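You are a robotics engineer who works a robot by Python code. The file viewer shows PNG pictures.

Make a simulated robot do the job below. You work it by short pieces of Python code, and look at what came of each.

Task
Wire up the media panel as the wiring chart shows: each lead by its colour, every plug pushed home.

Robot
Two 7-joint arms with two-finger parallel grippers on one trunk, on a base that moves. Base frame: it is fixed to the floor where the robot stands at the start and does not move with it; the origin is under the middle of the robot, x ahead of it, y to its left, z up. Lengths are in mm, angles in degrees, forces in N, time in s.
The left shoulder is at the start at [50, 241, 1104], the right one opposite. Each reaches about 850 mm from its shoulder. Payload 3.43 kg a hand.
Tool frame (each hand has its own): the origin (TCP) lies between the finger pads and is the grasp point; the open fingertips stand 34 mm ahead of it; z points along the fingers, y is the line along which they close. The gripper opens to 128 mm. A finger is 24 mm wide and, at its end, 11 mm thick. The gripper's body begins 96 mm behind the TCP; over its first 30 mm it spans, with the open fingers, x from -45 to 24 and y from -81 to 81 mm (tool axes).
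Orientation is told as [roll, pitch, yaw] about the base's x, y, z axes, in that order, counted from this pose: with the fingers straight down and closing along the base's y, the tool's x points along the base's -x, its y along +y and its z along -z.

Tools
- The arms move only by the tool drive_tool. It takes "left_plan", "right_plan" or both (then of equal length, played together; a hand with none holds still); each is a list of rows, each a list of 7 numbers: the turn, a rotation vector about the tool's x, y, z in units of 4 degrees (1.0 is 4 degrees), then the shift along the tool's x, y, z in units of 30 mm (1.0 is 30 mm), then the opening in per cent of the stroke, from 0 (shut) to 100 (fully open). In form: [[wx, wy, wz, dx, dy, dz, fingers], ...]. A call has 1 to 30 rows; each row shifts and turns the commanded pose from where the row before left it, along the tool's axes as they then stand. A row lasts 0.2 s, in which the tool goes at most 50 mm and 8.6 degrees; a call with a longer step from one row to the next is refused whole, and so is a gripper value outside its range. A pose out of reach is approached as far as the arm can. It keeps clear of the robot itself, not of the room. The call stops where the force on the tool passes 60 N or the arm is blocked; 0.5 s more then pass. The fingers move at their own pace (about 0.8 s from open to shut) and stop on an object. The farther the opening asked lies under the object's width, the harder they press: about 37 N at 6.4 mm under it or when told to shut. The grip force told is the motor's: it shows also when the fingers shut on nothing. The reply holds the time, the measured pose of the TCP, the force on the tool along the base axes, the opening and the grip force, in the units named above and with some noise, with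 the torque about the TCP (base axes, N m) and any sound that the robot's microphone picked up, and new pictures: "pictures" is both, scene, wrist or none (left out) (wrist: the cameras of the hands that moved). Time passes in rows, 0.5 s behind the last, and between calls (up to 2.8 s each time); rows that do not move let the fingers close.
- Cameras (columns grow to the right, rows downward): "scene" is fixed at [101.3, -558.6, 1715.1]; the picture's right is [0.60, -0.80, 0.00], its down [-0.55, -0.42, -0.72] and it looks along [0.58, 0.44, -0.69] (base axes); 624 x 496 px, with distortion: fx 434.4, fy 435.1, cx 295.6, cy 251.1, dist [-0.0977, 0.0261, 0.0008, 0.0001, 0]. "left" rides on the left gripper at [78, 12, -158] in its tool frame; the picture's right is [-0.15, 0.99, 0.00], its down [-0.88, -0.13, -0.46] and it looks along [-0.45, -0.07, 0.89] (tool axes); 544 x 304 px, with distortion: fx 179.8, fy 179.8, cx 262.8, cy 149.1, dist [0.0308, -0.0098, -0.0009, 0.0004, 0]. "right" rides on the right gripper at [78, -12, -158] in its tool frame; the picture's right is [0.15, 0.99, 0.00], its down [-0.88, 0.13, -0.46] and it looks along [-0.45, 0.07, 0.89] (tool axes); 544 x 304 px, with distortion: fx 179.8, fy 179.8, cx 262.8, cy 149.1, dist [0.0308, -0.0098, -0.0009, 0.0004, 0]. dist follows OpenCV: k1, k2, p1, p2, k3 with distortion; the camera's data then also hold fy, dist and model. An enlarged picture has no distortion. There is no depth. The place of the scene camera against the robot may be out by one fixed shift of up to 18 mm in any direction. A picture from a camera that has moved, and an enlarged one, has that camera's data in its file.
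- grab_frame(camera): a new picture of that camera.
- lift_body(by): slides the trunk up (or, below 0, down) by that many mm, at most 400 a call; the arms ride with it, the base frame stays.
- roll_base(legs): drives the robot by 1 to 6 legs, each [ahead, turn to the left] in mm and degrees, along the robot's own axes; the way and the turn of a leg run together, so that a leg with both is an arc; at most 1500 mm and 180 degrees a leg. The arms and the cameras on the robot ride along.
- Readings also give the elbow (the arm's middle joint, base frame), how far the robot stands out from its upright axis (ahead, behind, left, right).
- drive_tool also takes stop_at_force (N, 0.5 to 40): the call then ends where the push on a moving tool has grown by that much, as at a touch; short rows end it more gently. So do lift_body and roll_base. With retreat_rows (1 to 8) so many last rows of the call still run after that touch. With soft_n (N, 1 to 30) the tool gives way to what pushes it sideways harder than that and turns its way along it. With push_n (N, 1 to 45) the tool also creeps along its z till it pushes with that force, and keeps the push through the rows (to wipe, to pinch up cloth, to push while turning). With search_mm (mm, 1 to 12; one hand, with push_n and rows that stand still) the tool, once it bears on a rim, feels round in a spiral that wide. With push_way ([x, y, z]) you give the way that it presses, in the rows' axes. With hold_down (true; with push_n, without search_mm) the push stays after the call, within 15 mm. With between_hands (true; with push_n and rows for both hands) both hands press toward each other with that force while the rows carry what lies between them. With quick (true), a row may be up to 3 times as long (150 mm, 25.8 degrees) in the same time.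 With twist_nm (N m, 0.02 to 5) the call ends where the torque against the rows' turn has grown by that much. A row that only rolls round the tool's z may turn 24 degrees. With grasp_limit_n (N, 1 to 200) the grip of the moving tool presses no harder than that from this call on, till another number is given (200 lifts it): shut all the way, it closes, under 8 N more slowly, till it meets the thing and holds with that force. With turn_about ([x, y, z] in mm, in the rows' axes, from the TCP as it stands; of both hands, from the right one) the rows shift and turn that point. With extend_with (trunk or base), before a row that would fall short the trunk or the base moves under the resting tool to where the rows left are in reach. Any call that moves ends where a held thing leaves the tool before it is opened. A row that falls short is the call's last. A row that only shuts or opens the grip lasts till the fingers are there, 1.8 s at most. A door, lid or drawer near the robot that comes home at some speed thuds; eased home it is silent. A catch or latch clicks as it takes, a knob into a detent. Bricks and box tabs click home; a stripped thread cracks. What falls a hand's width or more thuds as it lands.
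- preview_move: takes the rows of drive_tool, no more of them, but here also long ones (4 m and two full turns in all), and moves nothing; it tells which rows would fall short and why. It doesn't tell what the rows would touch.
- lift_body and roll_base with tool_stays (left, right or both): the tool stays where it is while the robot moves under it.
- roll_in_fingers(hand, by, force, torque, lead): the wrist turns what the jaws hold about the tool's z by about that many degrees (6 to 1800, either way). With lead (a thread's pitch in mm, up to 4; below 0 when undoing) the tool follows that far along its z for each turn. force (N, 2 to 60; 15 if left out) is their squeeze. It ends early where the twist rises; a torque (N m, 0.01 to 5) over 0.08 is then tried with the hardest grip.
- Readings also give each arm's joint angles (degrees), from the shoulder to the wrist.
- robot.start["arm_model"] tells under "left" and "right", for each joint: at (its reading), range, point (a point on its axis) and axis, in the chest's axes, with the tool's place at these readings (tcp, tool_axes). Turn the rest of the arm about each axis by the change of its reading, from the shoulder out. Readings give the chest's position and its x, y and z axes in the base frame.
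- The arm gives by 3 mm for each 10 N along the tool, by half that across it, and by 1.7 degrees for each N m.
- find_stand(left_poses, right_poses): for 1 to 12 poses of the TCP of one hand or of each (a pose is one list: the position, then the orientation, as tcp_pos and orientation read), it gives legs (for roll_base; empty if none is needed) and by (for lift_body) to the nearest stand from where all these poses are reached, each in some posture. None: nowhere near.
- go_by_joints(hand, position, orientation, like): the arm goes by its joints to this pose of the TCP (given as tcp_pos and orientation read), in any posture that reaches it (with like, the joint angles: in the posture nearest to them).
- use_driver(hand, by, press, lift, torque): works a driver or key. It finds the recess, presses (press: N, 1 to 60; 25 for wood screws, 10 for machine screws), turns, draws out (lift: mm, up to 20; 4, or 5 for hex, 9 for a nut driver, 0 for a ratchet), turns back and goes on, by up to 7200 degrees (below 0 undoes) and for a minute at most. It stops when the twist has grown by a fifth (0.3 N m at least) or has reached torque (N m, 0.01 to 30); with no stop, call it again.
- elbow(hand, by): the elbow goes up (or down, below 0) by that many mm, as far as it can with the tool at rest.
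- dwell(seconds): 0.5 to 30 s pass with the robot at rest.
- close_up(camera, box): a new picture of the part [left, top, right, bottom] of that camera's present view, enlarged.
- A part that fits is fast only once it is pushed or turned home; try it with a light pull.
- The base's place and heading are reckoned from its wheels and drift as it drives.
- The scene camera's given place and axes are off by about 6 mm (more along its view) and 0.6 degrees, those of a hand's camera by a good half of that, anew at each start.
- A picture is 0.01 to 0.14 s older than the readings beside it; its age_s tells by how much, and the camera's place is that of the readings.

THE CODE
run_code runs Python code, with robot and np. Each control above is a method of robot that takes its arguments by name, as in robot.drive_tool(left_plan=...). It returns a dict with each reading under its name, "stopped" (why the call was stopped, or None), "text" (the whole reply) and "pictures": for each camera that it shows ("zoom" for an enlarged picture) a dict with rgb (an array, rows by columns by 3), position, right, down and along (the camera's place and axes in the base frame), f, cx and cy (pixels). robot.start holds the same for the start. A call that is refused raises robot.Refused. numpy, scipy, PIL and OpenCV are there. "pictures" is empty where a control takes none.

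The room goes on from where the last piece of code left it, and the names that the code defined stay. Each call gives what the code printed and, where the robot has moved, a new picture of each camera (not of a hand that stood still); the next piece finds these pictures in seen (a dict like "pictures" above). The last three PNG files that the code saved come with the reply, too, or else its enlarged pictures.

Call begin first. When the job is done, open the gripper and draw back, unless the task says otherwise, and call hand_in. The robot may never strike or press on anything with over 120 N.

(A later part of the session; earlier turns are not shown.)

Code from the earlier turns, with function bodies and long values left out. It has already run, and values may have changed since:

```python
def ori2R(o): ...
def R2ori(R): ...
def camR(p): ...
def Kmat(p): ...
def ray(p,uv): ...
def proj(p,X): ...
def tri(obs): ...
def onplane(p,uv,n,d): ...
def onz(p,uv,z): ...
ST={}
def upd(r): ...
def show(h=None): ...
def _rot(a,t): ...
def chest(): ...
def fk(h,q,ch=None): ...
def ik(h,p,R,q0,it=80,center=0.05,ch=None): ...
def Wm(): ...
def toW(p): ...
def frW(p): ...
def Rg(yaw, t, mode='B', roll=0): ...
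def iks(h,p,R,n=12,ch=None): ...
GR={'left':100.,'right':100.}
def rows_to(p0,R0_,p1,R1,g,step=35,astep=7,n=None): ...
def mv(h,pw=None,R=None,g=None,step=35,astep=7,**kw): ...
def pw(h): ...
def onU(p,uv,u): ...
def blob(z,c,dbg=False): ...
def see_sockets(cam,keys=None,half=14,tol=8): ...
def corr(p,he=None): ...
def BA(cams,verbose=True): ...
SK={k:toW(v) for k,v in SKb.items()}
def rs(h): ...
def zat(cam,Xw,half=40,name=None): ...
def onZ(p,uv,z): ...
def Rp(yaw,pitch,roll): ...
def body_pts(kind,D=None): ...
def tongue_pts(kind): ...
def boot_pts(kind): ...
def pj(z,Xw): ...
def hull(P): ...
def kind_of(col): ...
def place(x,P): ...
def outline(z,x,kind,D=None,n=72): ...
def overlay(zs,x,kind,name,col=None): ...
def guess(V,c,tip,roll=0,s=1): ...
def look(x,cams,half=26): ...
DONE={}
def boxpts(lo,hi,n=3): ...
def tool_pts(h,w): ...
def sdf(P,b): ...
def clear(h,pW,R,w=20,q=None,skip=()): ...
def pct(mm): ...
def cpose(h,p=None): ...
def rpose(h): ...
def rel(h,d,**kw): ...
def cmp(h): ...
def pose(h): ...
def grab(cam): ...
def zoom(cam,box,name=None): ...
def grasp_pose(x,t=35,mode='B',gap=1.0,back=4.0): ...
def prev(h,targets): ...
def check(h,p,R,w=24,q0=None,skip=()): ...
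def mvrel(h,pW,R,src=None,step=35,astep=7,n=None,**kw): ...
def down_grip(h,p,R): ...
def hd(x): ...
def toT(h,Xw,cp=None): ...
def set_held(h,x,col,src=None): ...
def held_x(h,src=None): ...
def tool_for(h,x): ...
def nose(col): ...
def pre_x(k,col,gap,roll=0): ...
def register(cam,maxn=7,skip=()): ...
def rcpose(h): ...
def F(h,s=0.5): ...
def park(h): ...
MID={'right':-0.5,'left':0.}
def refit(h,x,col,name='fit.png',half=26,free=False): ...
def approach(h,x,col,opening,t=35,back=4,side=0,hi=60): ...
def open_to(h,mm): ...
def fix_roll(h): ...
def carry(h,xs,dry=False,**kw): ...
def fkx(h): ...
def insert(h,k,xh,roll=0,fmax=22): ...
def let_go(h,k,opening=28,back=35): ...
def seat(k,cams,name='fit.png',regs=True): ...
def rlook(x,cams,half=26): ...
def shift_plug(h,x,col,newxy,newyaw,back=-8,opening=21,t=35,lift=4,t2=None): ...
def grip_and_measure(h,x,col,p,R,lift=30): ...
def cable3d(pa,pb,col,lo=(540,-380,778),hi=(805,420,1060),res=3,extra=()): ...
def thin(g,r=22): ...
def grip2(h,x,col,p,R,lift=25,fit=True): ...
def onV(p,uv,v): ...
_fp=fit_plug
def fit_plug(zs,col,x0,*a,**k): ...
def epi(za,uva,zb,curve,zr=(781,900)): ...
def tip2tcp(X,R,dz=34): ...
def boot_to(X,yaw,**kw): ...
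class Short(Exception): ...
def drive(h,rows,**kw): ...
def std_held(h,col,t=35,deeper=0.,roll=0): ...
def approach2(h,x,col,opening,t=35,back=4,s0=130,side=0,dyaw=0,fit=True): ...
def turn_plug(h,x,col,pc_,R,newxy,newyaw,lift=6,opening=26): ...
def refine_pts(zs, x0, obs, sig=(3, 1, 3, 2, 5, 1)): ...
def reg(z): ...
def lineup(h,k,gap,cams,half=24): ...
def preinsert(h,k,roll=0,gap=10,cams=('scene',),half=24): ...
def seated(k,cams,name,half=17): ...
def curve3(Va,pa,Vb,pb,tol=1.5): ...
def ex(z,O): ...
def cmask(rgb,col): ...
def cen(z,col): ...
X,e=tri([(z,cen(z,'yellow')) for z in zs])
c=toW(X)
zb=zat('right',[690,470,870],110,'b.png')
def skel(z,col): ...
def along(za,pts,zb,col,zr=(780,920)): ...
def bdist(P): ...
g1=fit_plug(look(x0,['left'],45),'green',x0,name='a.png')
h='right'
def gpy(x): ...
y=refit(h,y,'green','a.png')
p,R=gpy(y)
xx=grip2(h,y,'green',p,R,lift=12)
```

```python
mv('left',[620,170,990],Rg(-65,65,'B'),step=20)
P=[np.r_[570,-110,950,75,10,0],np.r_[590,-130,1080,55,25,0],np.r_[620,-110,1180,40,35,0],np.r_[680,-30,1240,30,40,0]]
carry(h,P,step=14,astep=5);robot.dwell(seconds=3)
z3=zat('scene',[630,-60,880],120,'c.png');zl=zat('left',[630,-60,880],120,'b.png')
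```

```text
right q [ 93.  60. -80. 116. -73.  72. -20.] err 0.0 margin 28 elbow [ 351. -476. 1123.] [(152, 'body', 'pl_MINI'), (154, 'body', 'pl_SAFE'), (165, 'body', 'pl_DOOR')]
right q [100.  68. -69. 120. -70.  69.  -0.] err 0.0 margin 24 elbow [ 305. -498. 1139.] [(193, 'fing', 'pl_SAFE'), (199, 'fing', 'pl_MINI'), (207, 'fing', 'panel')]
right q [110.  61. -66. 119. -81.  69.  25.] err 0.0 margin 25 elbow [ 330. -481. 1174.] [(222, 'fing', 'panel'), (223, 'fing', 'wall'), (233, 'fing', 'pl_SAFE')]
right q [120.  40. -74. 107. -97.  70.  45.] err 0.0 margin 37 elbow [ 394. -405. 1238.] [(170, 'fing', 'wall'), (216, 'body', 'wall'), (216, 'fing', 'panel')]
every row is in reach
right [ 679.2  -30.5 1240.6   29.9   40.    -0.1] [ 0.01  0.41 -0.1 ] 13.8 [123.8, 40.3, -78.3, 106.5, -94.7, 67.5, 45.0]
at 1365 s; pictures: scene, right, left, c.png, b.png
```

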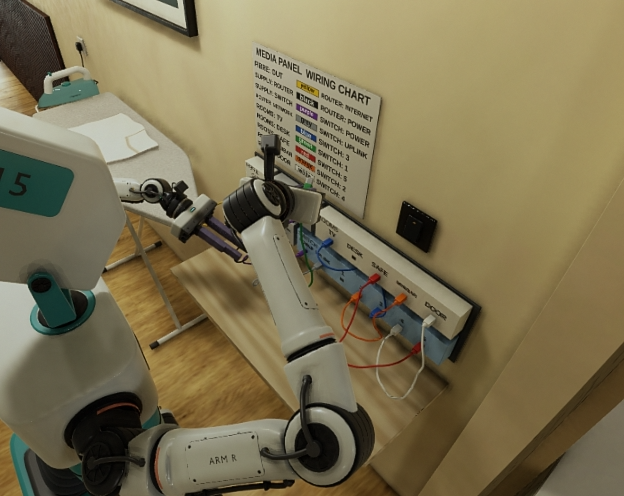

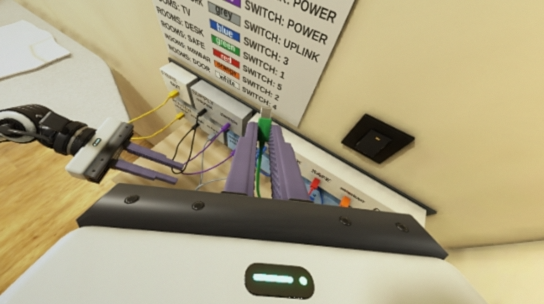

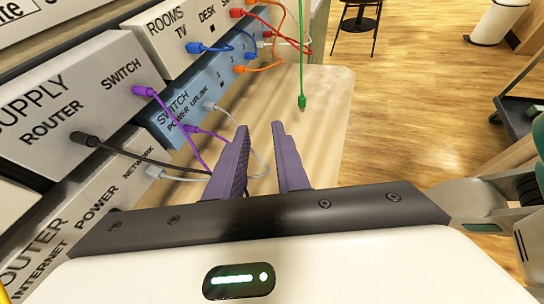

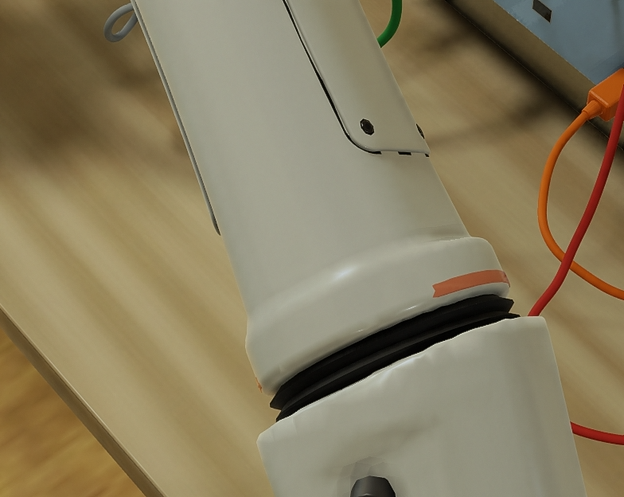

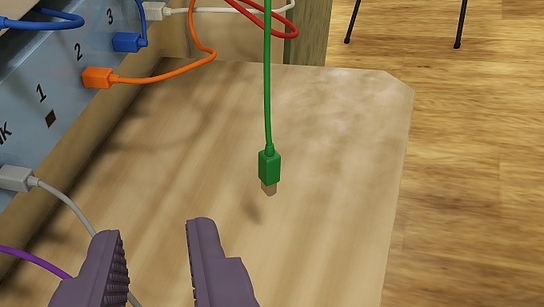

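```python
c0=onZ(zl,np.array([270,167.]),865);print(c0)
za=zat('left',c0,30)
mv('left',[560,110,960],Rg(-45,60,'B'),step=20)
zb=zat('left',c0,60)
X,e=tri([(z,cen(z,'green')) for z in (za,zb)]);c=toW(X);print(c,e)
zb=zat('left',c,28)
for i,yaw in enumerate((0,60,-60)):
    yy=fit_plug([za,zb],'green',np.r_[c,yaw,-88,0],table=False,name='abc'[i]+'.png');print(Rp(*yy[3:6]).round(2).T[2])
```

```text
[632.86 -60.61 865.  ]
  >> left hand out of reach, approached as far as the arm can: row 5 (row 5: joint 4 at its end (1 is at the shoulder); short by 12.0 mm and 3.0 degrees)
Traceback (most recent call last):
  File "code218", line 3, in <module>
    mv('left',[560,110,960],Rg(-45,60,'B'),step=20)
    ~~^^^^^^^^^^^^^^^^^^^^^^^^^^^^^^^^^^^^^^^^^^^^^
  File "code8", line 24, in mv
    r=drive(h,rows_to(p0,Ra,p1,R1,GR[h],step,astep),**kw)
  File "code96", line 6, in drive
    if 'out of reach' in r['text']: raise Short(r['text'].split('\n')[-1])
                                    ^^^^^^^^^^^^^^^^^^^^^^^^^^^^^^^^^^^^^^
Short: chest axes: [[0.9701, -0.2426, 0.0], [0.2426, 0.9701, -0.0001], [0.0, 0.0001, 1.0]]
at 1367 s; pictures: scene, left, 4262_zoom.png
```

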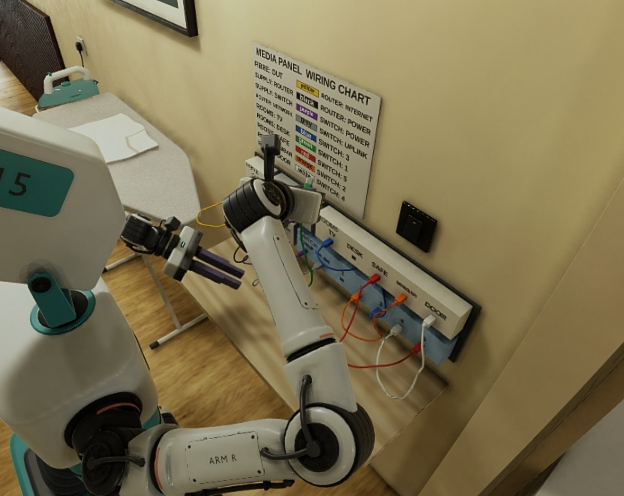

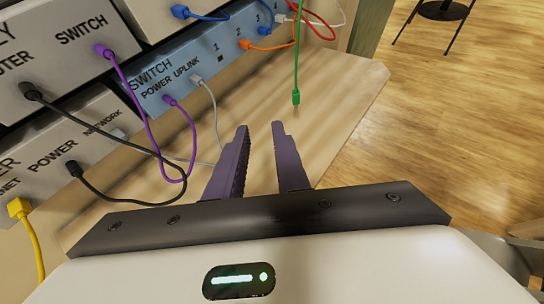

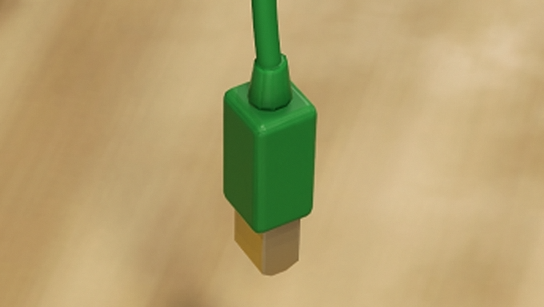

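```python
zb=zat('left',c0,60)
X,e=tri([(z,cen(z,'green')) for z in (za,zb)]);c=toW(X);print(c,e)
zb=zat('left',c,28)
for i,yaw in enumerate((0,60,-60)):
    yy=fit_plug([za,zb],'green',np.r_[c,yaw,-88,0],table=False,name='abc'[i]+'.png');print(Rp(*yy[3:6]).round(2).T[2])
```

```text
[629.04 -42.06 879.17] [1.2, 1.2]
green x [ 628.9  -40.3  880.4   57.5 -106.4   48.9] low 866.2 med 0.92 inl 0.37 
[ 0.97  0.13 -0.19]
green x [ 628.7  -41.7  880.3   97.  -102.3   67.6] low 866.4 med 0.41 inl 0.54 
[ 0.87  0.48 -0.08]
green x [630.3 -45.9 876.6 -98.3 -88.4 -34.4] low 863.8 med 0.2 inl 0.59 
[ 0.44 -0.9   0.02]
at 1367 s; pictures: a.png, b.png, c.png
```

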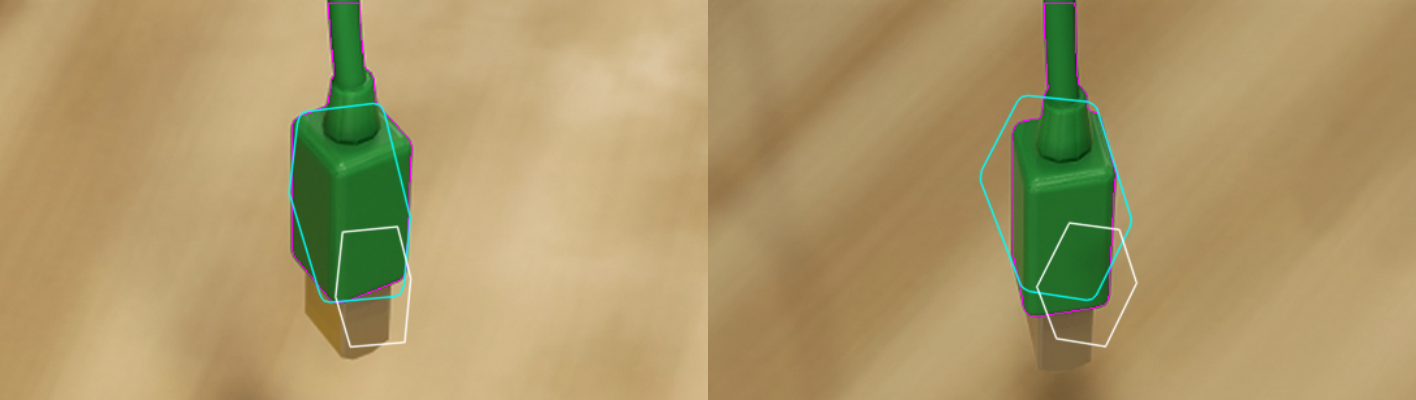

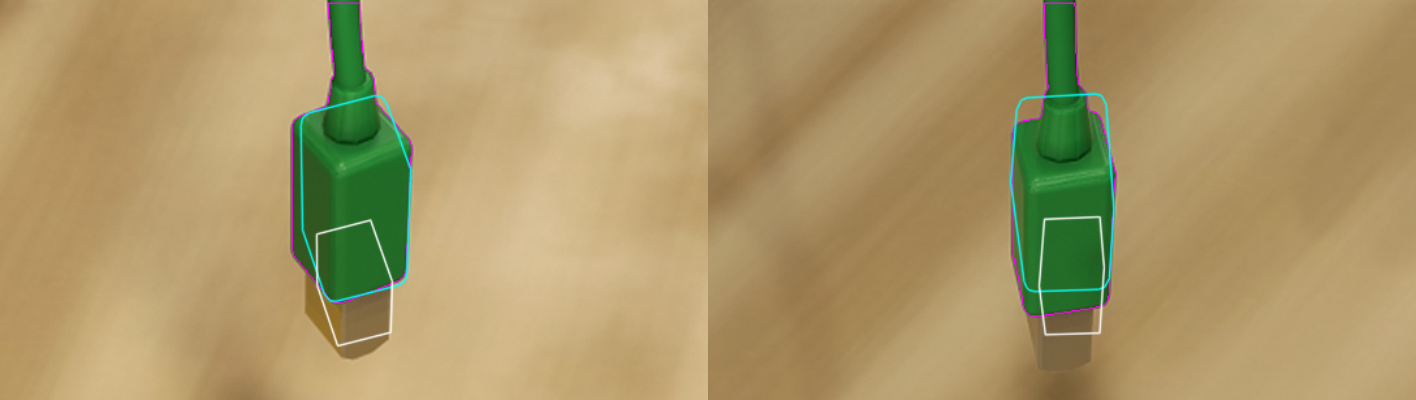

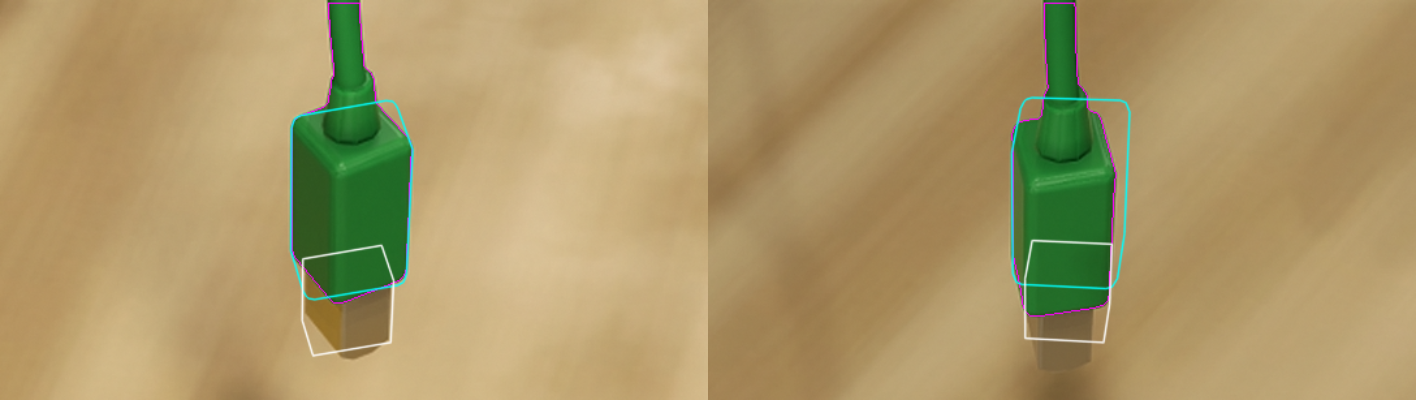

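```python
robot.dwell(seconds=2);zb=zat('left',c,28)
for i,yaw in enumerate((20,45)):
    yy=_fp([zb],'green',np.r_[c+[0,0,-3],yaw,-89.9,0],table=False,name='abc'[i]+'.png',sig=[20,20,20,40,1,.01]);print(Rp(*yy[3:6]).round(2).T[2])
```

```text
green x [625.4 -36.5 882.6  26.6 -93.5   0. ] low 869.8 med 0.2 inl 0.84 
[ 0.89  0.45 -0.06]
green x [630.1 -43.6 875.   43.4 -90.1  -0. ] low 862.3 med 0.05 inl 1.0 
[ 0.73  0.69 -0.  ]
at 1369 s; pictures: scene, a.png, b.png
```

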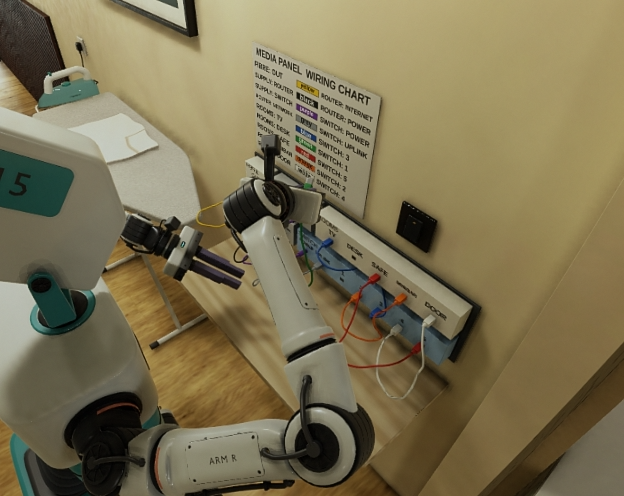

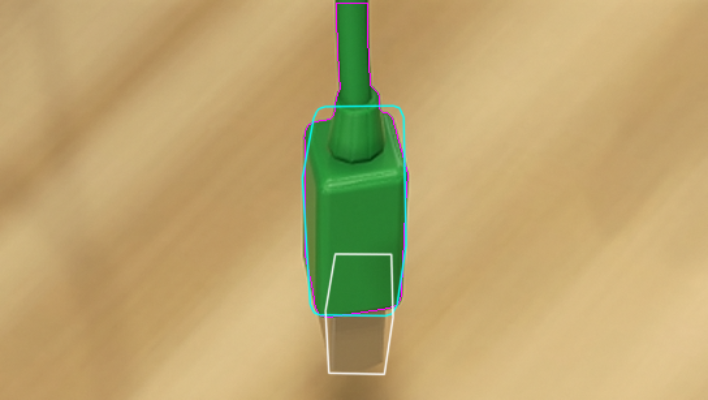

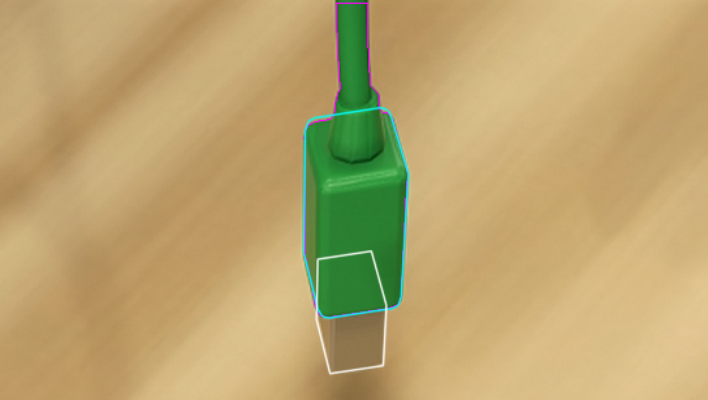

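```python
mv('left',[600,190,1000],Rg(-55,55,'B'),step=20)
h='right';tip=np.array([630.1,-43.6,850.4]);b=held_x(h)[:3]+[695-tip[0],15-tip[1],0];dz=tip[2]-780.3
d=-np.array([.73,.69,0]);o=[30,40,0]
P=[np.r_[b,o],np.r_[b+[0,0,-dz+15],o],np.r_[b+[0,0,-dz],o],np.r_[b+[0,0,-dz-5]+d*18,o],np.r_[b+[0,0,-dz-20]+d*38,o],np.r_[b+[0,0,-dz-50]+d*60,o]]
Q=[np.r_[660,-70,1060,35,30,0],np.r_[625,-130,960,40,15,0],np.r_[600,-200,900,45,5,0]]
carry(h,P+Q,dry=True)
carry(h,P[:2],step=8);robot.dwell(seconds=2)
carry(h,P[2:],step=6,astep=3)
carry(h,Q,step=10,astep=3,stop_at_force=4)
zl=zat('left',[640,-40,800],120,'b.png')
```

```text
right q [ 120.   26.  -79.   90. -100.   65.   42.] err 0.0 margin 49 elbow [ 430. -342. 1249.] [(105, 'fing', 'wall'), (152, 'body', 'wall'), (180, 'fing', 'panel')]
right q [ 115.   29.  -82.   98. -107.   61.   48.] err 0.0 margin 46 elbow [ 436. -357. 1224.] [(105, 'fing', 'wall'), (133, 'fing', 'panel'), (149, 'fing', 'plate')]
right q [ 113.   30.  -82.  100. -109.   61.   49.] err 0.0 margin 44 elbow [ 437. -360. 1217.] [(105, 'fing', 'wall'), (121, 'fing', 'panel'), (140, 'fing', 'plate')]
right q [ 113.   33.  -82.  105. -109.   61.   50.] err 0.0 margin 39 elbow [ 430. -375. 1212.] [(118, 'fing', 'wall'), (126, 'fing', 'panel'), (148, 'fing', 'plate')]
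right q [ 111.   37.  -81.  110. -111.   62.   52.] err 0.0 margin 34 elbow [ 423. -392. 1201.] [(128, 'fing', 'panel'), (133, 'fing', 'wall'), (154, 'fing', 'plate')]
right q [ 107.   41.  -81.  117. -115.   62.   55.] err 0.0 margin 27 elbow [ 414. -412. 1181.] [(127, 'fing', 'panel'), (148, 'fing', 'pl_TV'), (149, 'fing', 'wall')]
right q [ 102.   53.  -78.  123. -102.   63.   40.] err 0.0 margin 21 elbow [ 375. -457. 1150.] [(135, 'fing', 'pl_SAFE'), (146, 'fing', 'panel'), (167, 'fing', 'pl_TV')]
right q [ 94.  61. -79. 123. -94.  68.  23.] err 0.0 margin 21 elbow [ 346. -481. 1119.] [(139, 'fing', 'pl_SAFE'), (150, 'fing', 'pl_MINI'), (156, 'fing', 'pl_S3')]
right q [ 87.  68. -79. 120. -89.  73.   6.] err 0.0 margin 24 elbow [ 311. -499. 1101.] [(135, 'fing', 'table'), (144, 'body', 'pl_DOOR'), (155, 'body', 'pl_MINI')]
every row is in reach
right q [ 120.   26.  -79.   90. -100.   65.   42.] err 0.0 margin 49 elbow [ 430. -342. 1249.] [(105, 'fing', 'wall'), (152, 'body', 'wall'), (180, 'fing', 'panel')]
right q [ 115.   29.  -82.   98. -107.   61.   48.] err 0.0 margin 46 elbow [ 436. -357. 1224.] [(105, 'fing', 'wall'), (133, 'fing', 'panel'), (149, 'fing', 'plate')]
every row is in reach
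right [ 743.3   27.8 1184.9   30.5   40.1   -0.1] [ 0.6  -0.89 -0.7 ] 13.8 [116.8, 29.8, -84.2, 98.7, -105.2, 59.4, 48.0]
right q [ 114.   30.  -83.  100. -109.   60.   49.] err 0.0 margin 44 elbow [ 437. -360. 1218.] [(105, 'fing', 'wall'), (121, 'fing', 'panel'), (140, 'fing', 'plate')]
right q [ 113.   33.  -82.  105. -109.   61.   50.] err 0.0 margin 39 elbow [ 430. -375. 1212.] [(118, 'fing', 'wall'), (126, 'fing', 'panel'), (148, 'fing', 'plate')]
right q [ 111.   37.  -81.  110. -111.   62.   52.] err 0.0 margin 34 elbow [ 423. -392. 1201.] [(128, 'fing', 'panel'), (133, 'fing', 'wall'), (154, 'fing', 'plate')]
right q [ 107.   41.  -81.  117. -115.   62.   55.] err 0.0 margin 27 elbow [ 414. -412. 1181.] [(127, 'fing', 'panel'), (148, 'fing', 'pl_TV'), (149, 'fing', 'wall')]
every row is in reach
right [ 700.5  -13.  1119.4   29.8   40.2    0. ] [-0.92  0.01 -0.9 ] 13.8 [112.5, 41.9, -86.6, 117.7, -114.1, 58.3, 57.5]
right q [ 103.   53.  -79.  123. -101.   63.   40.] err 0.0 margin 21 elbow [ 373. -457. 1152.] [(135, 'fing', 'pl_SAFE'), (146, 'fing', 'panel'), (167, 'fing', 'pl_TV')]
right q [ 94.  61. -79. 123. -94.  68.  23.] err 0.0 margin 21 elbow [ 345. -480. 1119.] [(139, 'fing', 'pl_SAFE'), (150, 'fing', 'pl_MINI'), (156, 'fing', 'pl_S3')]
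right q [ 87.  68. -79. 120. -89.  73.   5.] err 0.0 margin 24 elbow [ 310. -498. 1101.] [(135, 'fing', 'table'), (144, 'body', 'pl_DOOR'), (155, 'body', 'pl_MINI')]
every row is in reach
right [ 601.4 -200.6  898.4   44.9    5.2   -0. ] [-0.29 -0.06  0.2 ] 13.8 [99.8, 68.7, -94.6, 120.3, -87.0, 66.7, 5.4]
at 1396 s; pictures: scene, right, left, b.png
```

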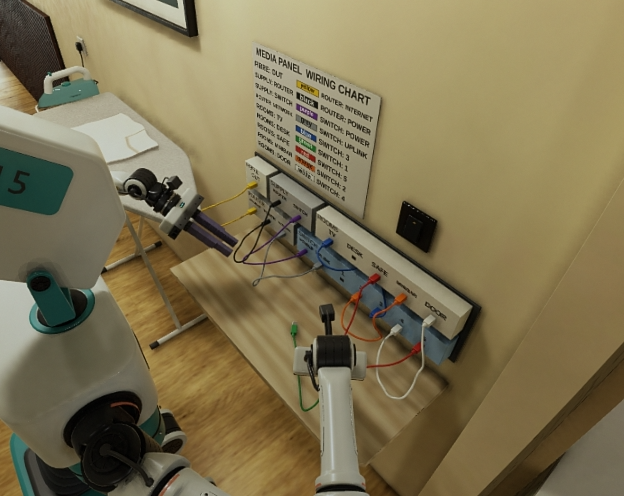

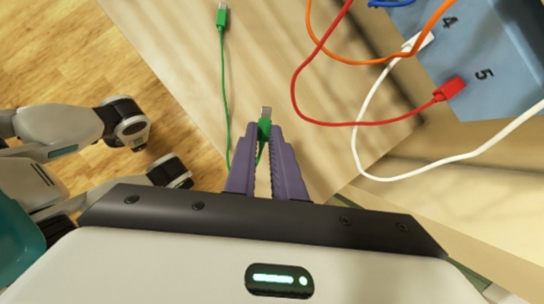

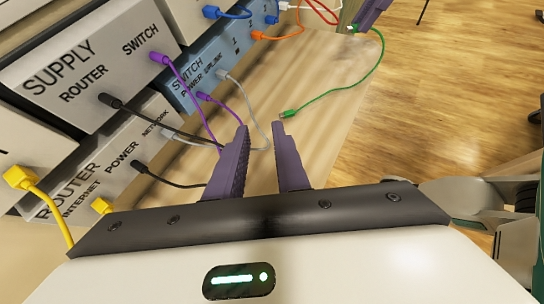

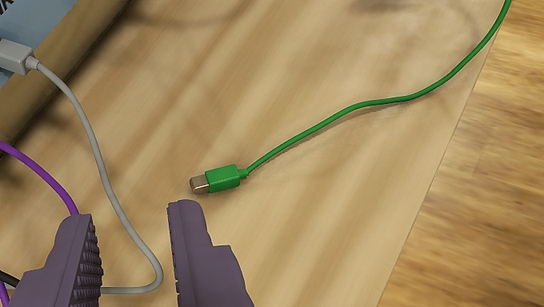

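```python
x0=guess(zl,(223,179),(193,186));y=fit_plug(look(x0,['left','right','scene']),'green',x0,name='a.png');y[2]=786.3;y[4:]=0
mv('left',[590,70,980],Rg(0,35,'B'),step=20)
DYG=15-y[3];print(DYG)
y,p,R=approach2('left',y,'green',36,t=33,back=2,s0=120,dyaw=DYG)
P=toW(fk('left',ST['left_joint angles'])[2]);print(pw('right'),P[3:].round())
```

```text
green x [671.5  -9.9 785.2  42.8   0.2  -2.1] low 778.8 med 0.19 inl 0.75 
-27.789166628650975
left q [  92.   -1. -109.   89. -120.   83.  113.] err 0.0 margin 22 elbow [ 515.  237. 1110.] [(21, 'fing', 'table'), (81, 'body', 'table'), (114, 'cam', 'pl_TV')]
green x [669.3 -10.9 786.3  43.5  -0.   -0.7] low 780.2 med 0.05 inl 0.95 
green x [670.4 -11.2 786.3  43.4  -0.   -0.2] low 780.2 med 0.04 inl 0.95 
to go [-0.4 -0.2 26.8] w 36.0 [88.9, 0.6, -101.7, 91.6, -122.6, 90.0, 112.3] [-0.36  0.23  0.  ]
[ 589.59 -212.48  928.66] [[ 515.  242. 1098.]
 [ 530.  147. 1078.]
 [ 518.  -52. 1037.]
 [ 547.  -44.  990.]]
at 1402 s; pictures: scene, left, a.png, fit.png
```

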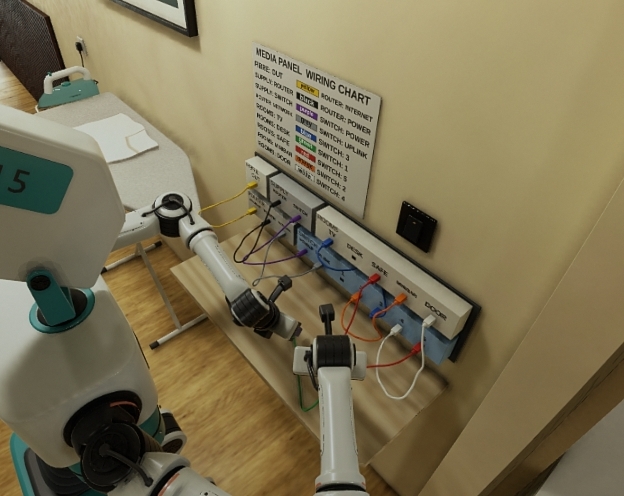

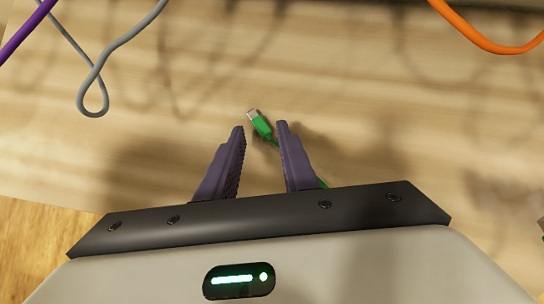

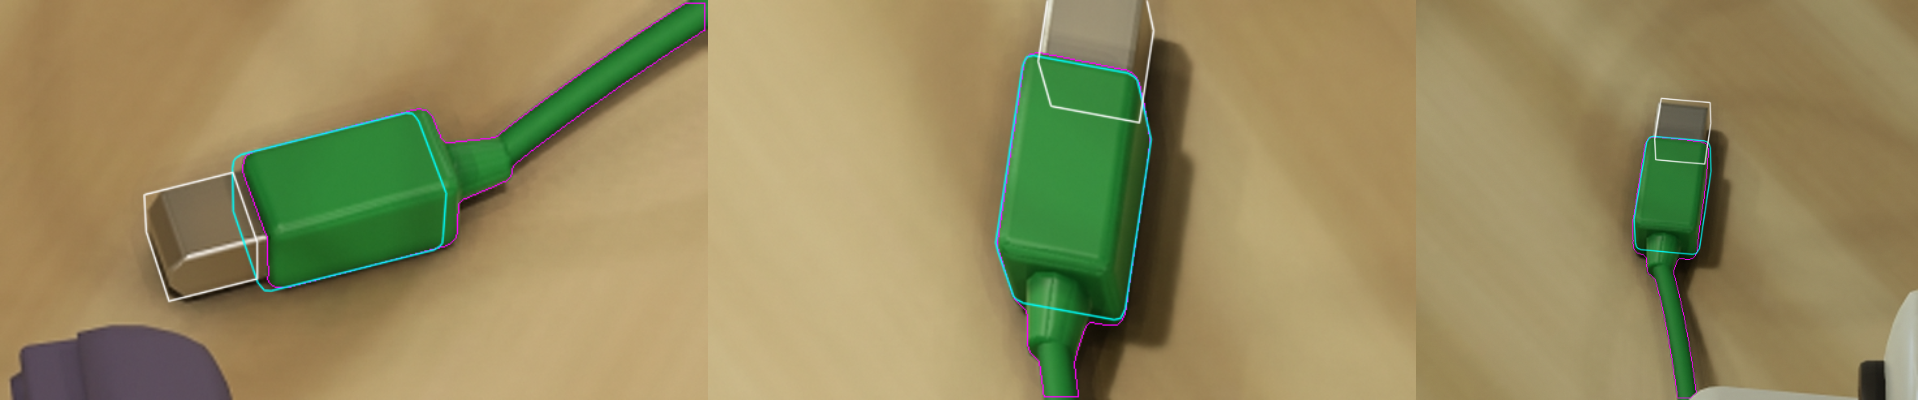

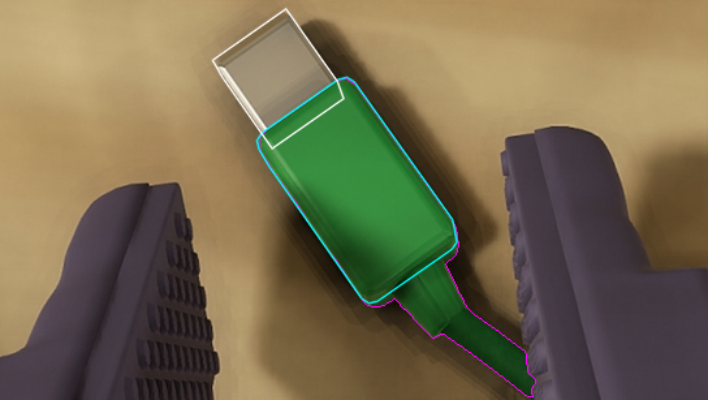

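```python
h='left';d15=np.array([np.cos(np.radians(15)),np.sin(np.radians(15)),0])
mvrel(h,p+d15*8+[0,0,16],R,src=(cpose(h)[0],pose(h)[1]),step=6)
rel(h,[0,0,-15.5],step=2,stop_at_force=3);print(pw(h)-p)
for w in (28,24,20,16): open_to(h,w)
print(ST[h+'_gripper_width'],ST[h+'_grip_force']);open_to(h,25)
y2=y.copy();y2[3]=17;y2=refit(h,y2,'green','a.png')
```

```text
[8.36 1.16 3.4 ]
15.7 0.2
green x [667.8 -13.5 786.3  18.8  -0.    1.1] low 780.1 med 0.05 inl 0.98
at 1409 s; pictures: scene, left, a.png
```

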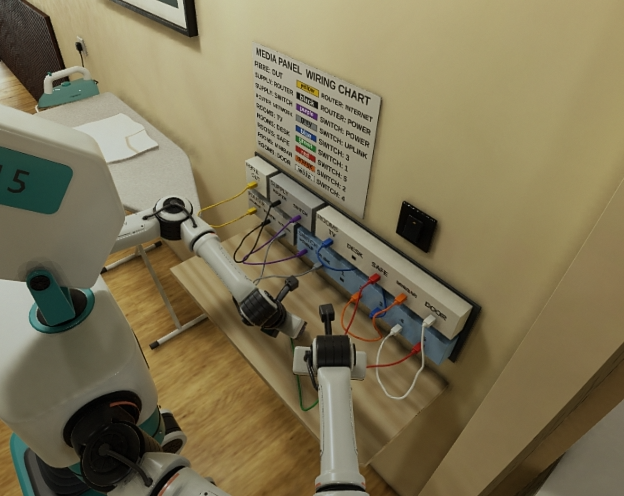

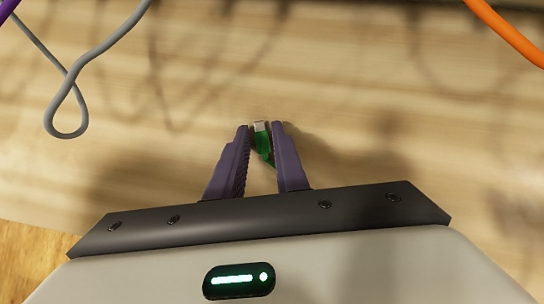

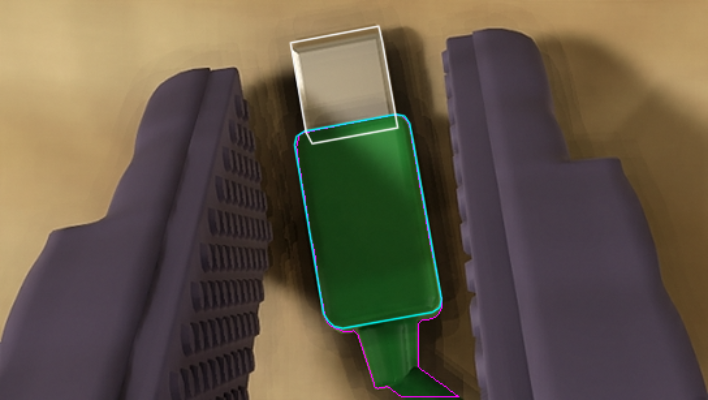

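```python
y=y2.copy();y[4:]=0
x=y.copy();x[3]=17;p,R=grasp_pose(x,33,back=4);p=p-Wm().T@R[:,1]*MID[h]
rel(h,[0,0,12],step=6)
xx=grip2(h,y,'green',p,R,lift=20)
```

```text
touch at [ 1.34  0.4  -1.44] [-0.6, 0.7, 1.9]
grip 14.1 37.2 [-0.1, 0.5, 0.9]
green x [669.2 -13.5 784.1  16.   -0.    0. ] low 778.0 med 0.12 inl 0.85 
in hand [ 1.27 -0.26 36.21] axis [0.84 0.02 0.54]
at 1416 s; pictures: scene, left, held.png
```

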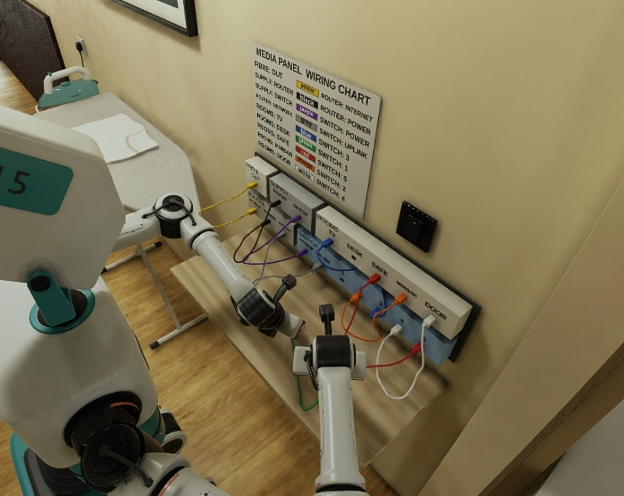

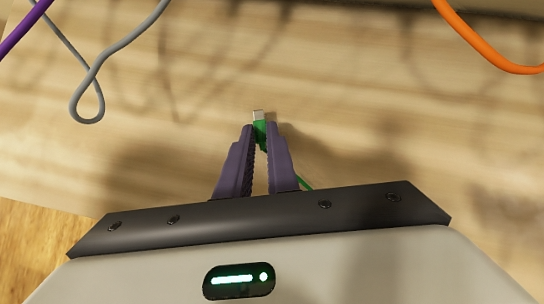

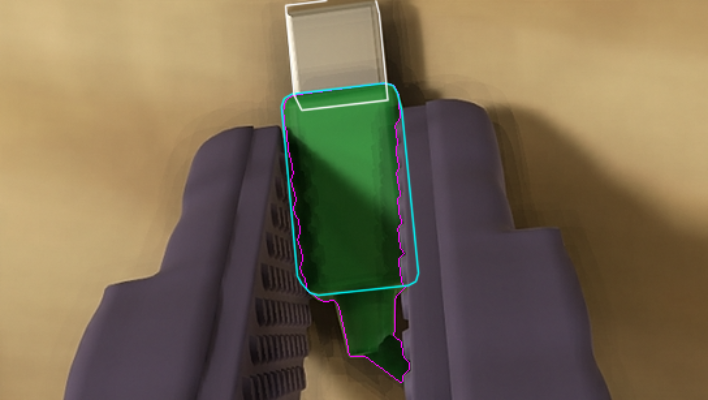

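```python
carry('left',[np.r_[680,-20,860,5,0,0]],step=12,stop_at_force=3)
carry('right',[np.r_[600,-200,950,48,15,0],np.r_[640,-195,965,50,28,0]],step=12,astep=4,stop_at_force=3)
carry('left',[np.r_[715,-32,900,0,0,0],np.r_[750,-34,905,0,0,0]],step=10,stop_at_force=3)
xh,zs=preinsert('left','S1',0,10,cams=('right',),half=24)
for z in zs: print('socket px',proj(z,frW(SK['S1']))[0]*400/z['rgb'].shape[0])
```

```text
left q [ 102.    3. -106.   93. -112.   80.  103.] err 0.0 margin 26 elbow [ 509.  254. 1164.] [(95, 'fing', 'table'), (106, 'fing', 'pl_UP'), (107, 'fing', 'pl_S2')]
every row is in reach
left [679.5 -20.1 859.8   5.2   0.   -0. ] [-1.12 -0.03 -0.1 ] 14.1 [94.5, 4.2, -98.0, 93.1, -118.5, 87.0, 99.9]
right q [ 89.  76. -76. 122. -82.  66.  -3.] err 0.0 margin 22 elbow [ 272. -511. 1109.] [(162, 'fing', 'pl_MINI'), (163, 'body', 'pl_DOOR'), (172, 'fing', 'pl_S4')]
right q [ 77.  78. -68. 117. -77.  52. -16.] err 0.0 margin 27 elbow [ 261. -514. 1094.] [(123, 'fing', 'pl_MINI'), (138, 'body', 'pl_DOOR'), (141, 'fing', 'pl_DOOR')]
every row is in reach
right [ 640.9 -194.7  964.9   50.1   28.1   -0.2] [-0.44  0.62  0.3 ] 13.8 [95.9, 78.2, -89.8, 117.2, -73.3, 47.9, -17.3]
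left q [ 104.    3. -103.   86. -108.   77.   90.] err 0.0 margin 26 elbow [ 507.  255. 1178.] [(74, 'fing', 'pl_S2'), (78, 'fing', 'pl_UP'), (94, 'fing', 'pl_TV')]
left q [ 103.    1. -102.   77. -108.   76.   83.] err 0.0 margin 24 elbow [ 508.  246. 1170.] [(48, 'fing', 'pl_S2'), (56, 'fing', 'pl_UP'), (64, 'fing', 'panel')]
every row is in reach
left [750.7 -33.2 904.5  -0.1   0.3   0.1] [-0.22  0.06  0.6 ] 14.1 [97.0, 2.2, -94.5, 77.3, -114.9, 81.2, 81.0]
left q [ 101.   -0. -101.   70. -108.   75.   78.] err 0.0 margin 23 elbow [ 509.  238. 1161.] [(37, 'fing', 'pl_S2'), (39, 'body', 'pl_TV'), (39, 'fing', 'panel')]
reg left ['DESK', 'S1'] [-0.01  0.07 -0.21  0.01 -0.01 -0.  ] res 0.01
reg right ['S1'] [-0.47  0.42 -0.24  0.01  0.03  0.03] res 0.0
held rel [-10.9  -0.2  -0.1  -0.   -0.3  -0. ] F [ 0.32  0.33 -0.56]
socket px [338.94  39.83]
socket px [493.65 143.85]
at 1430 s; pictures: scene, right, left, fit.png
```

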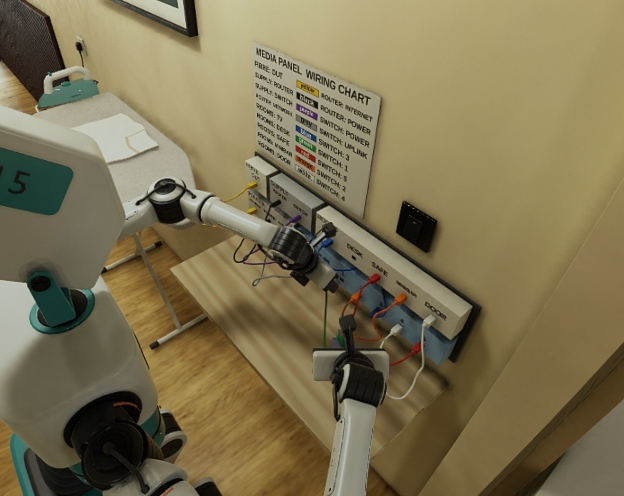

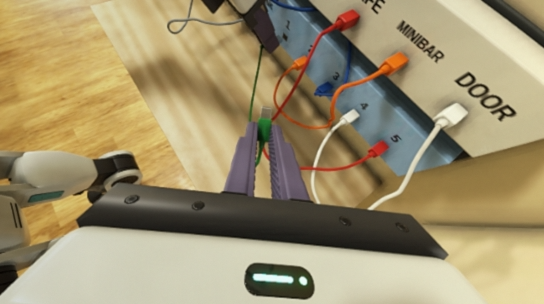

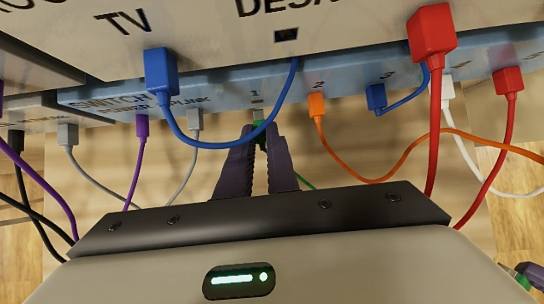

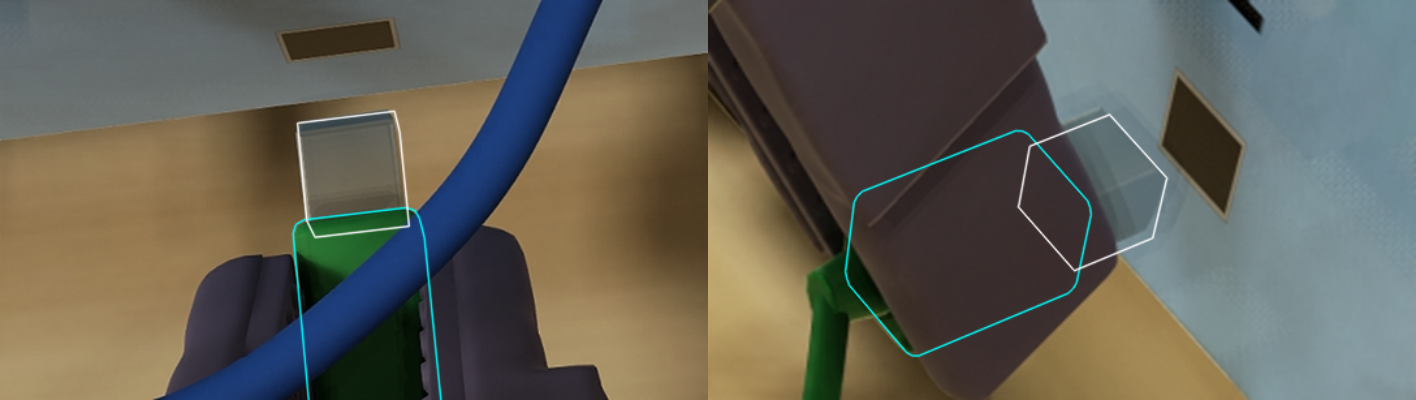

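```python
ok=insert('left','S1',xh+[0,.2,1.0,0,0,0],0,fmax=20)
if ok:
    let_go('left','S1',opening=26,back=35)
    register('left');x,zs=seated('S1',['left','right'],'a.png')
```

```text
[(-1.0, -0.0, 0.0, -0.8), (0.4, -0.1, 0.2, -0.0), (2.2, 0.1, 0.4, -1.0), (3.5, 2.2, 0.7, -1.7), (6.3, 2.9, 1.3, -1.5), (6.7, 3.1, 0.9, -1.6), (7.7, 5.9, 2.0, 0.1), (8.4, 8.1, 1.8, 0.3), (11.3, 7.5, 1.5, -0.3), (11.8, 8.2, 1.8, -0.1), (12.8, 10.3, 1.4, 0.1), (12.9, 13.7, 2.2, -0.9), (13.2, 19.2, 3.8, 1.3), (13.2, 23.1, 3.4, 1.2)]
home [13.21 -1.13 -0.2 ] 14.1
eased to [-5.53  0.44 -0.67]
reg left ['DESK'] [ 0.81 -1.31  0.6  -0.02 -0.02 -0.01] res 0.01
at 1455 s; pictures: scene, left, a.png
```

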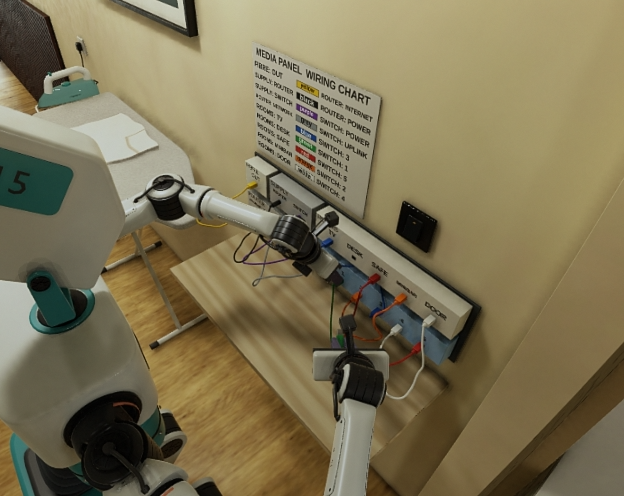

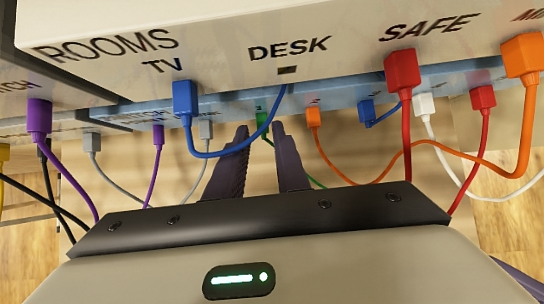

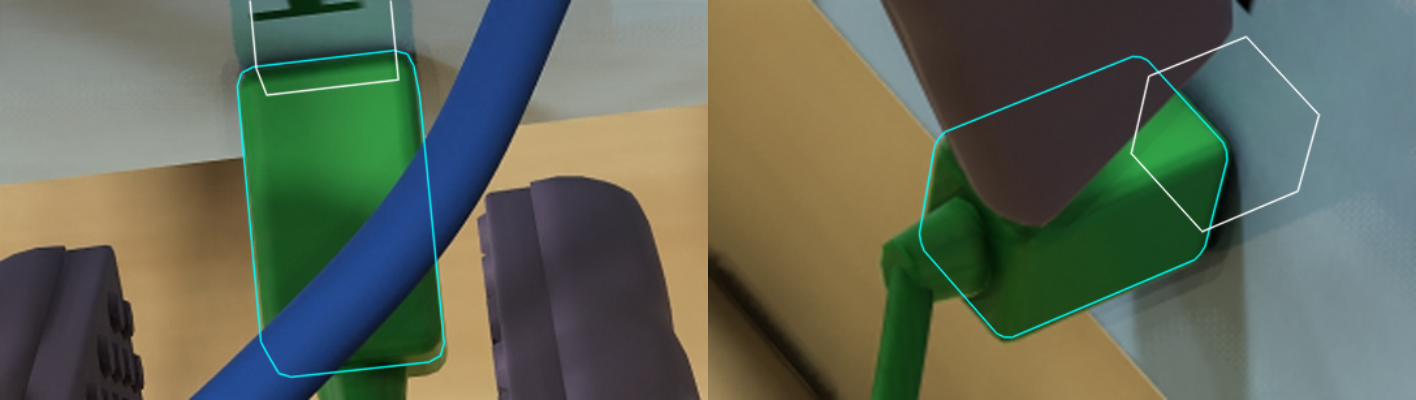

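```python
rel('left',[-80,10,60],step=15)
mv('left',[640,110,1060],Rg(-45,55,'B'),step=20)
p_=[690,130,1030];R_=Rg(-65,72,'B');check('left',p_,R_,26);mv('left',p_,R_,step=15,stop_at_force=4)
carry('right',[np.r_[640,-130,990,25,12,0],np.r_[680,-65,1010,0,0,0],np.r_[745,-62,1005,0,0,0]],step=12,astep=4,stop_at_force=3)
xh,zs=preinsert('right','DESK',0,10,cams=('left',),half=24)
for z in zs: print('socket px',proj(z,frW(SK['DESK']))[0]*400/z['rgb'].shape[0])
```

```text
left q [ 71.  62. -67. 107. -60.  33. -39.] err 0.0 margin 37 elbow [ 370.  528. 1060.] [(53, 'fing', 'pl_SS'), (62, 'body', 'pl_SR'), (78, 'body', 'pl_OUT')]
right q [105.  53. -86. 120. -96.  75.  43.] err 0.0 margin 24 elbow [ 372. -456. 1163.] [(129, 'fing', 'pl_SAFE'), (140, 'fing', 'pl_MINI'), (164, 'fing', 'panel')]
right q [117.  24. -98.  93. -84.  84.  66.] err 0.0 margin 31 elbow [ 442. -330. 1241.] [(106, 'fing', 'pl_SAFE'), (108, 'fing', 'pl_TV'), (129, 'fing', 'panel')]
right q [113.  17. -98.  75. -85.  83.  56.] err 0.0 margin 32 elbow [ 463. -296. 1224.] [(56, 'fing', 'pl_SAFE'), (57, 'fing', 'pl_TV'), (64, 'fing', 'panel')]
every row is in reach
right [ 745.4  -62.7 1005.7   -0.1   -0.    -0.1] [-0.19 -0.55 -1.  ] 13.8 [109.5, 17.7, -92.3, 75.2, -89.8, 86.9, 55.9]
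right q [111.  14. -97.  65. -86.  83.  50.] err 0.0 margin 32 elbow [ 472. -276. 1216.] [(34, 'fing', 'panel'), (40, 'cam', 'wall'), (48, 'fing', 'pl_SAFE')]
reg right [] [0. 0. 0. 0. 0. 0.] res None
reg left ['DESK'] [-0.53 -0.22  0.09 -0.01  0.01 -0.03] res 0.01
held rel [-10.9  -0.4   1.1  -0.    0.1  -0.1] F [-0.2   0.37 -0.26]
socket px [376.01  31.51]
socket px [202.21 195.  ]
at 1475 s; pictures: scene, right, left, fit.png
```

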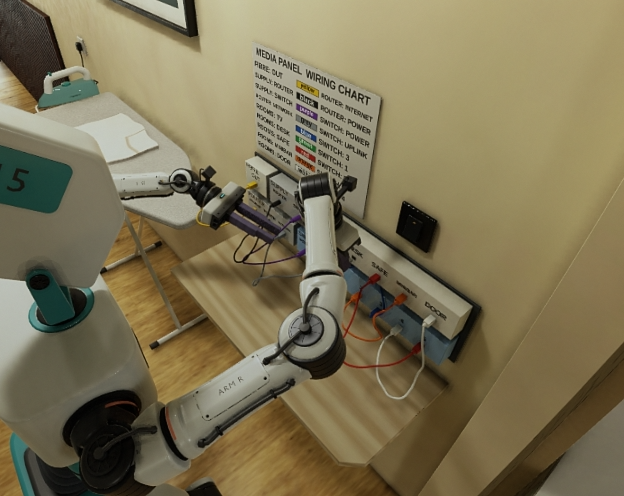

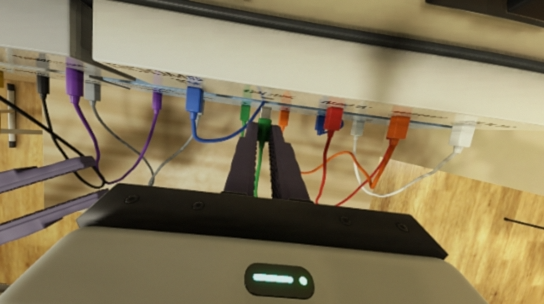

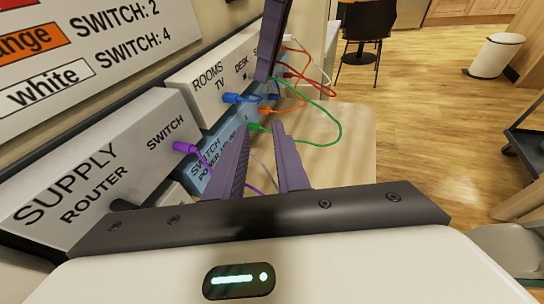

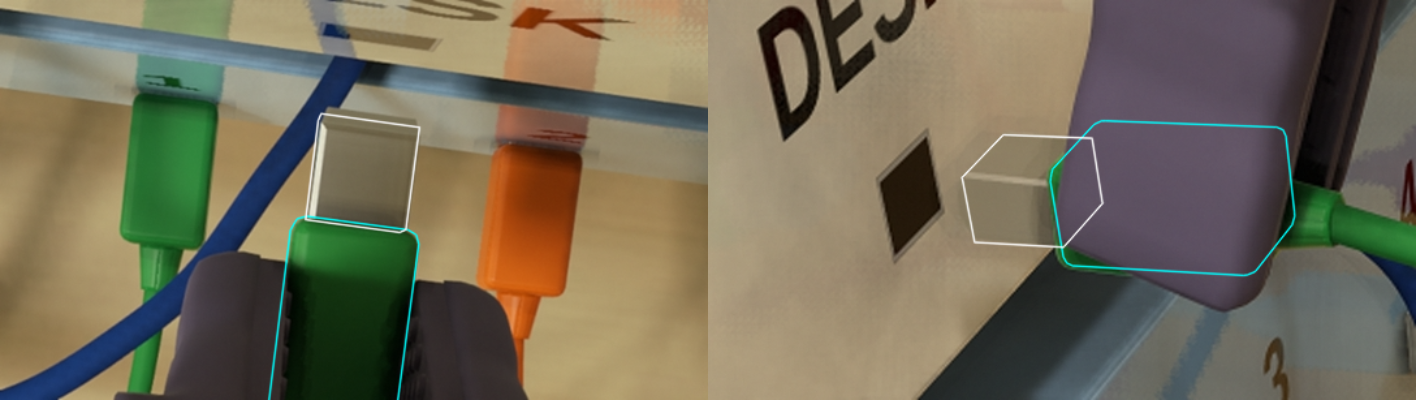

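```python
ok=insert('right','DESK',xh+[0,.2,0,0,0,0],0,fmax=20)
if ok:
    let_go('right','DESK',opening=26,back=35)
    x,zs=seated('DESK',['right','left'],'a.png')
print(DONE)
```

```text
[(-2.0, -0.0, -0.1, 0.3), (-0.4, 0.3, -0.1, -0.1), (1.1, 1.8, 0.2, 0.4), (1.5, 2.5, 1.1, -0.0), (2.4, 3.8, -0.2, 0.0), (4.9, 3.9, 0.4, -0.4), (6.6, 6.5, -0.4, 0.1), (7.6, 8.8, -0.7, 0.2), (8.0, 9.4, -1.3, 0.4), (11.8, 8.9, -0.1, -0.1), (11.8, 8.9, 0.5, -0.0), (11.1, 12.5, 0.4, -0.2), (12.0, 17.2, -0.8, 0.3), (12.0, 19.2, -1.7, -0.1), (11.9, 23.4, -2.4, 1.2)]
home [11.93 -0.32  0.79] 13.8
eased to [-3.75  1.48 -0.27]
   (not registered: right )
{'S2': 'orange', 'TV': 'blue', 'MINI': 'orange', 'S3': 'blue', 'S4': 'white', 'DOOR': 'white', 'UP': 'grey', 'SP': 'purple', 'NET': 'grey', 'S5': 'red', 'SAFE': 'red', 'SS': 'purple', 'RP': 'black', 'SR': 'black', 'INT': 'yellow', 'OUT': 'yellow', 'S1': 'green', 'DESK': 'green'}
at 1499 s; pictures: scene, right, a.png
```

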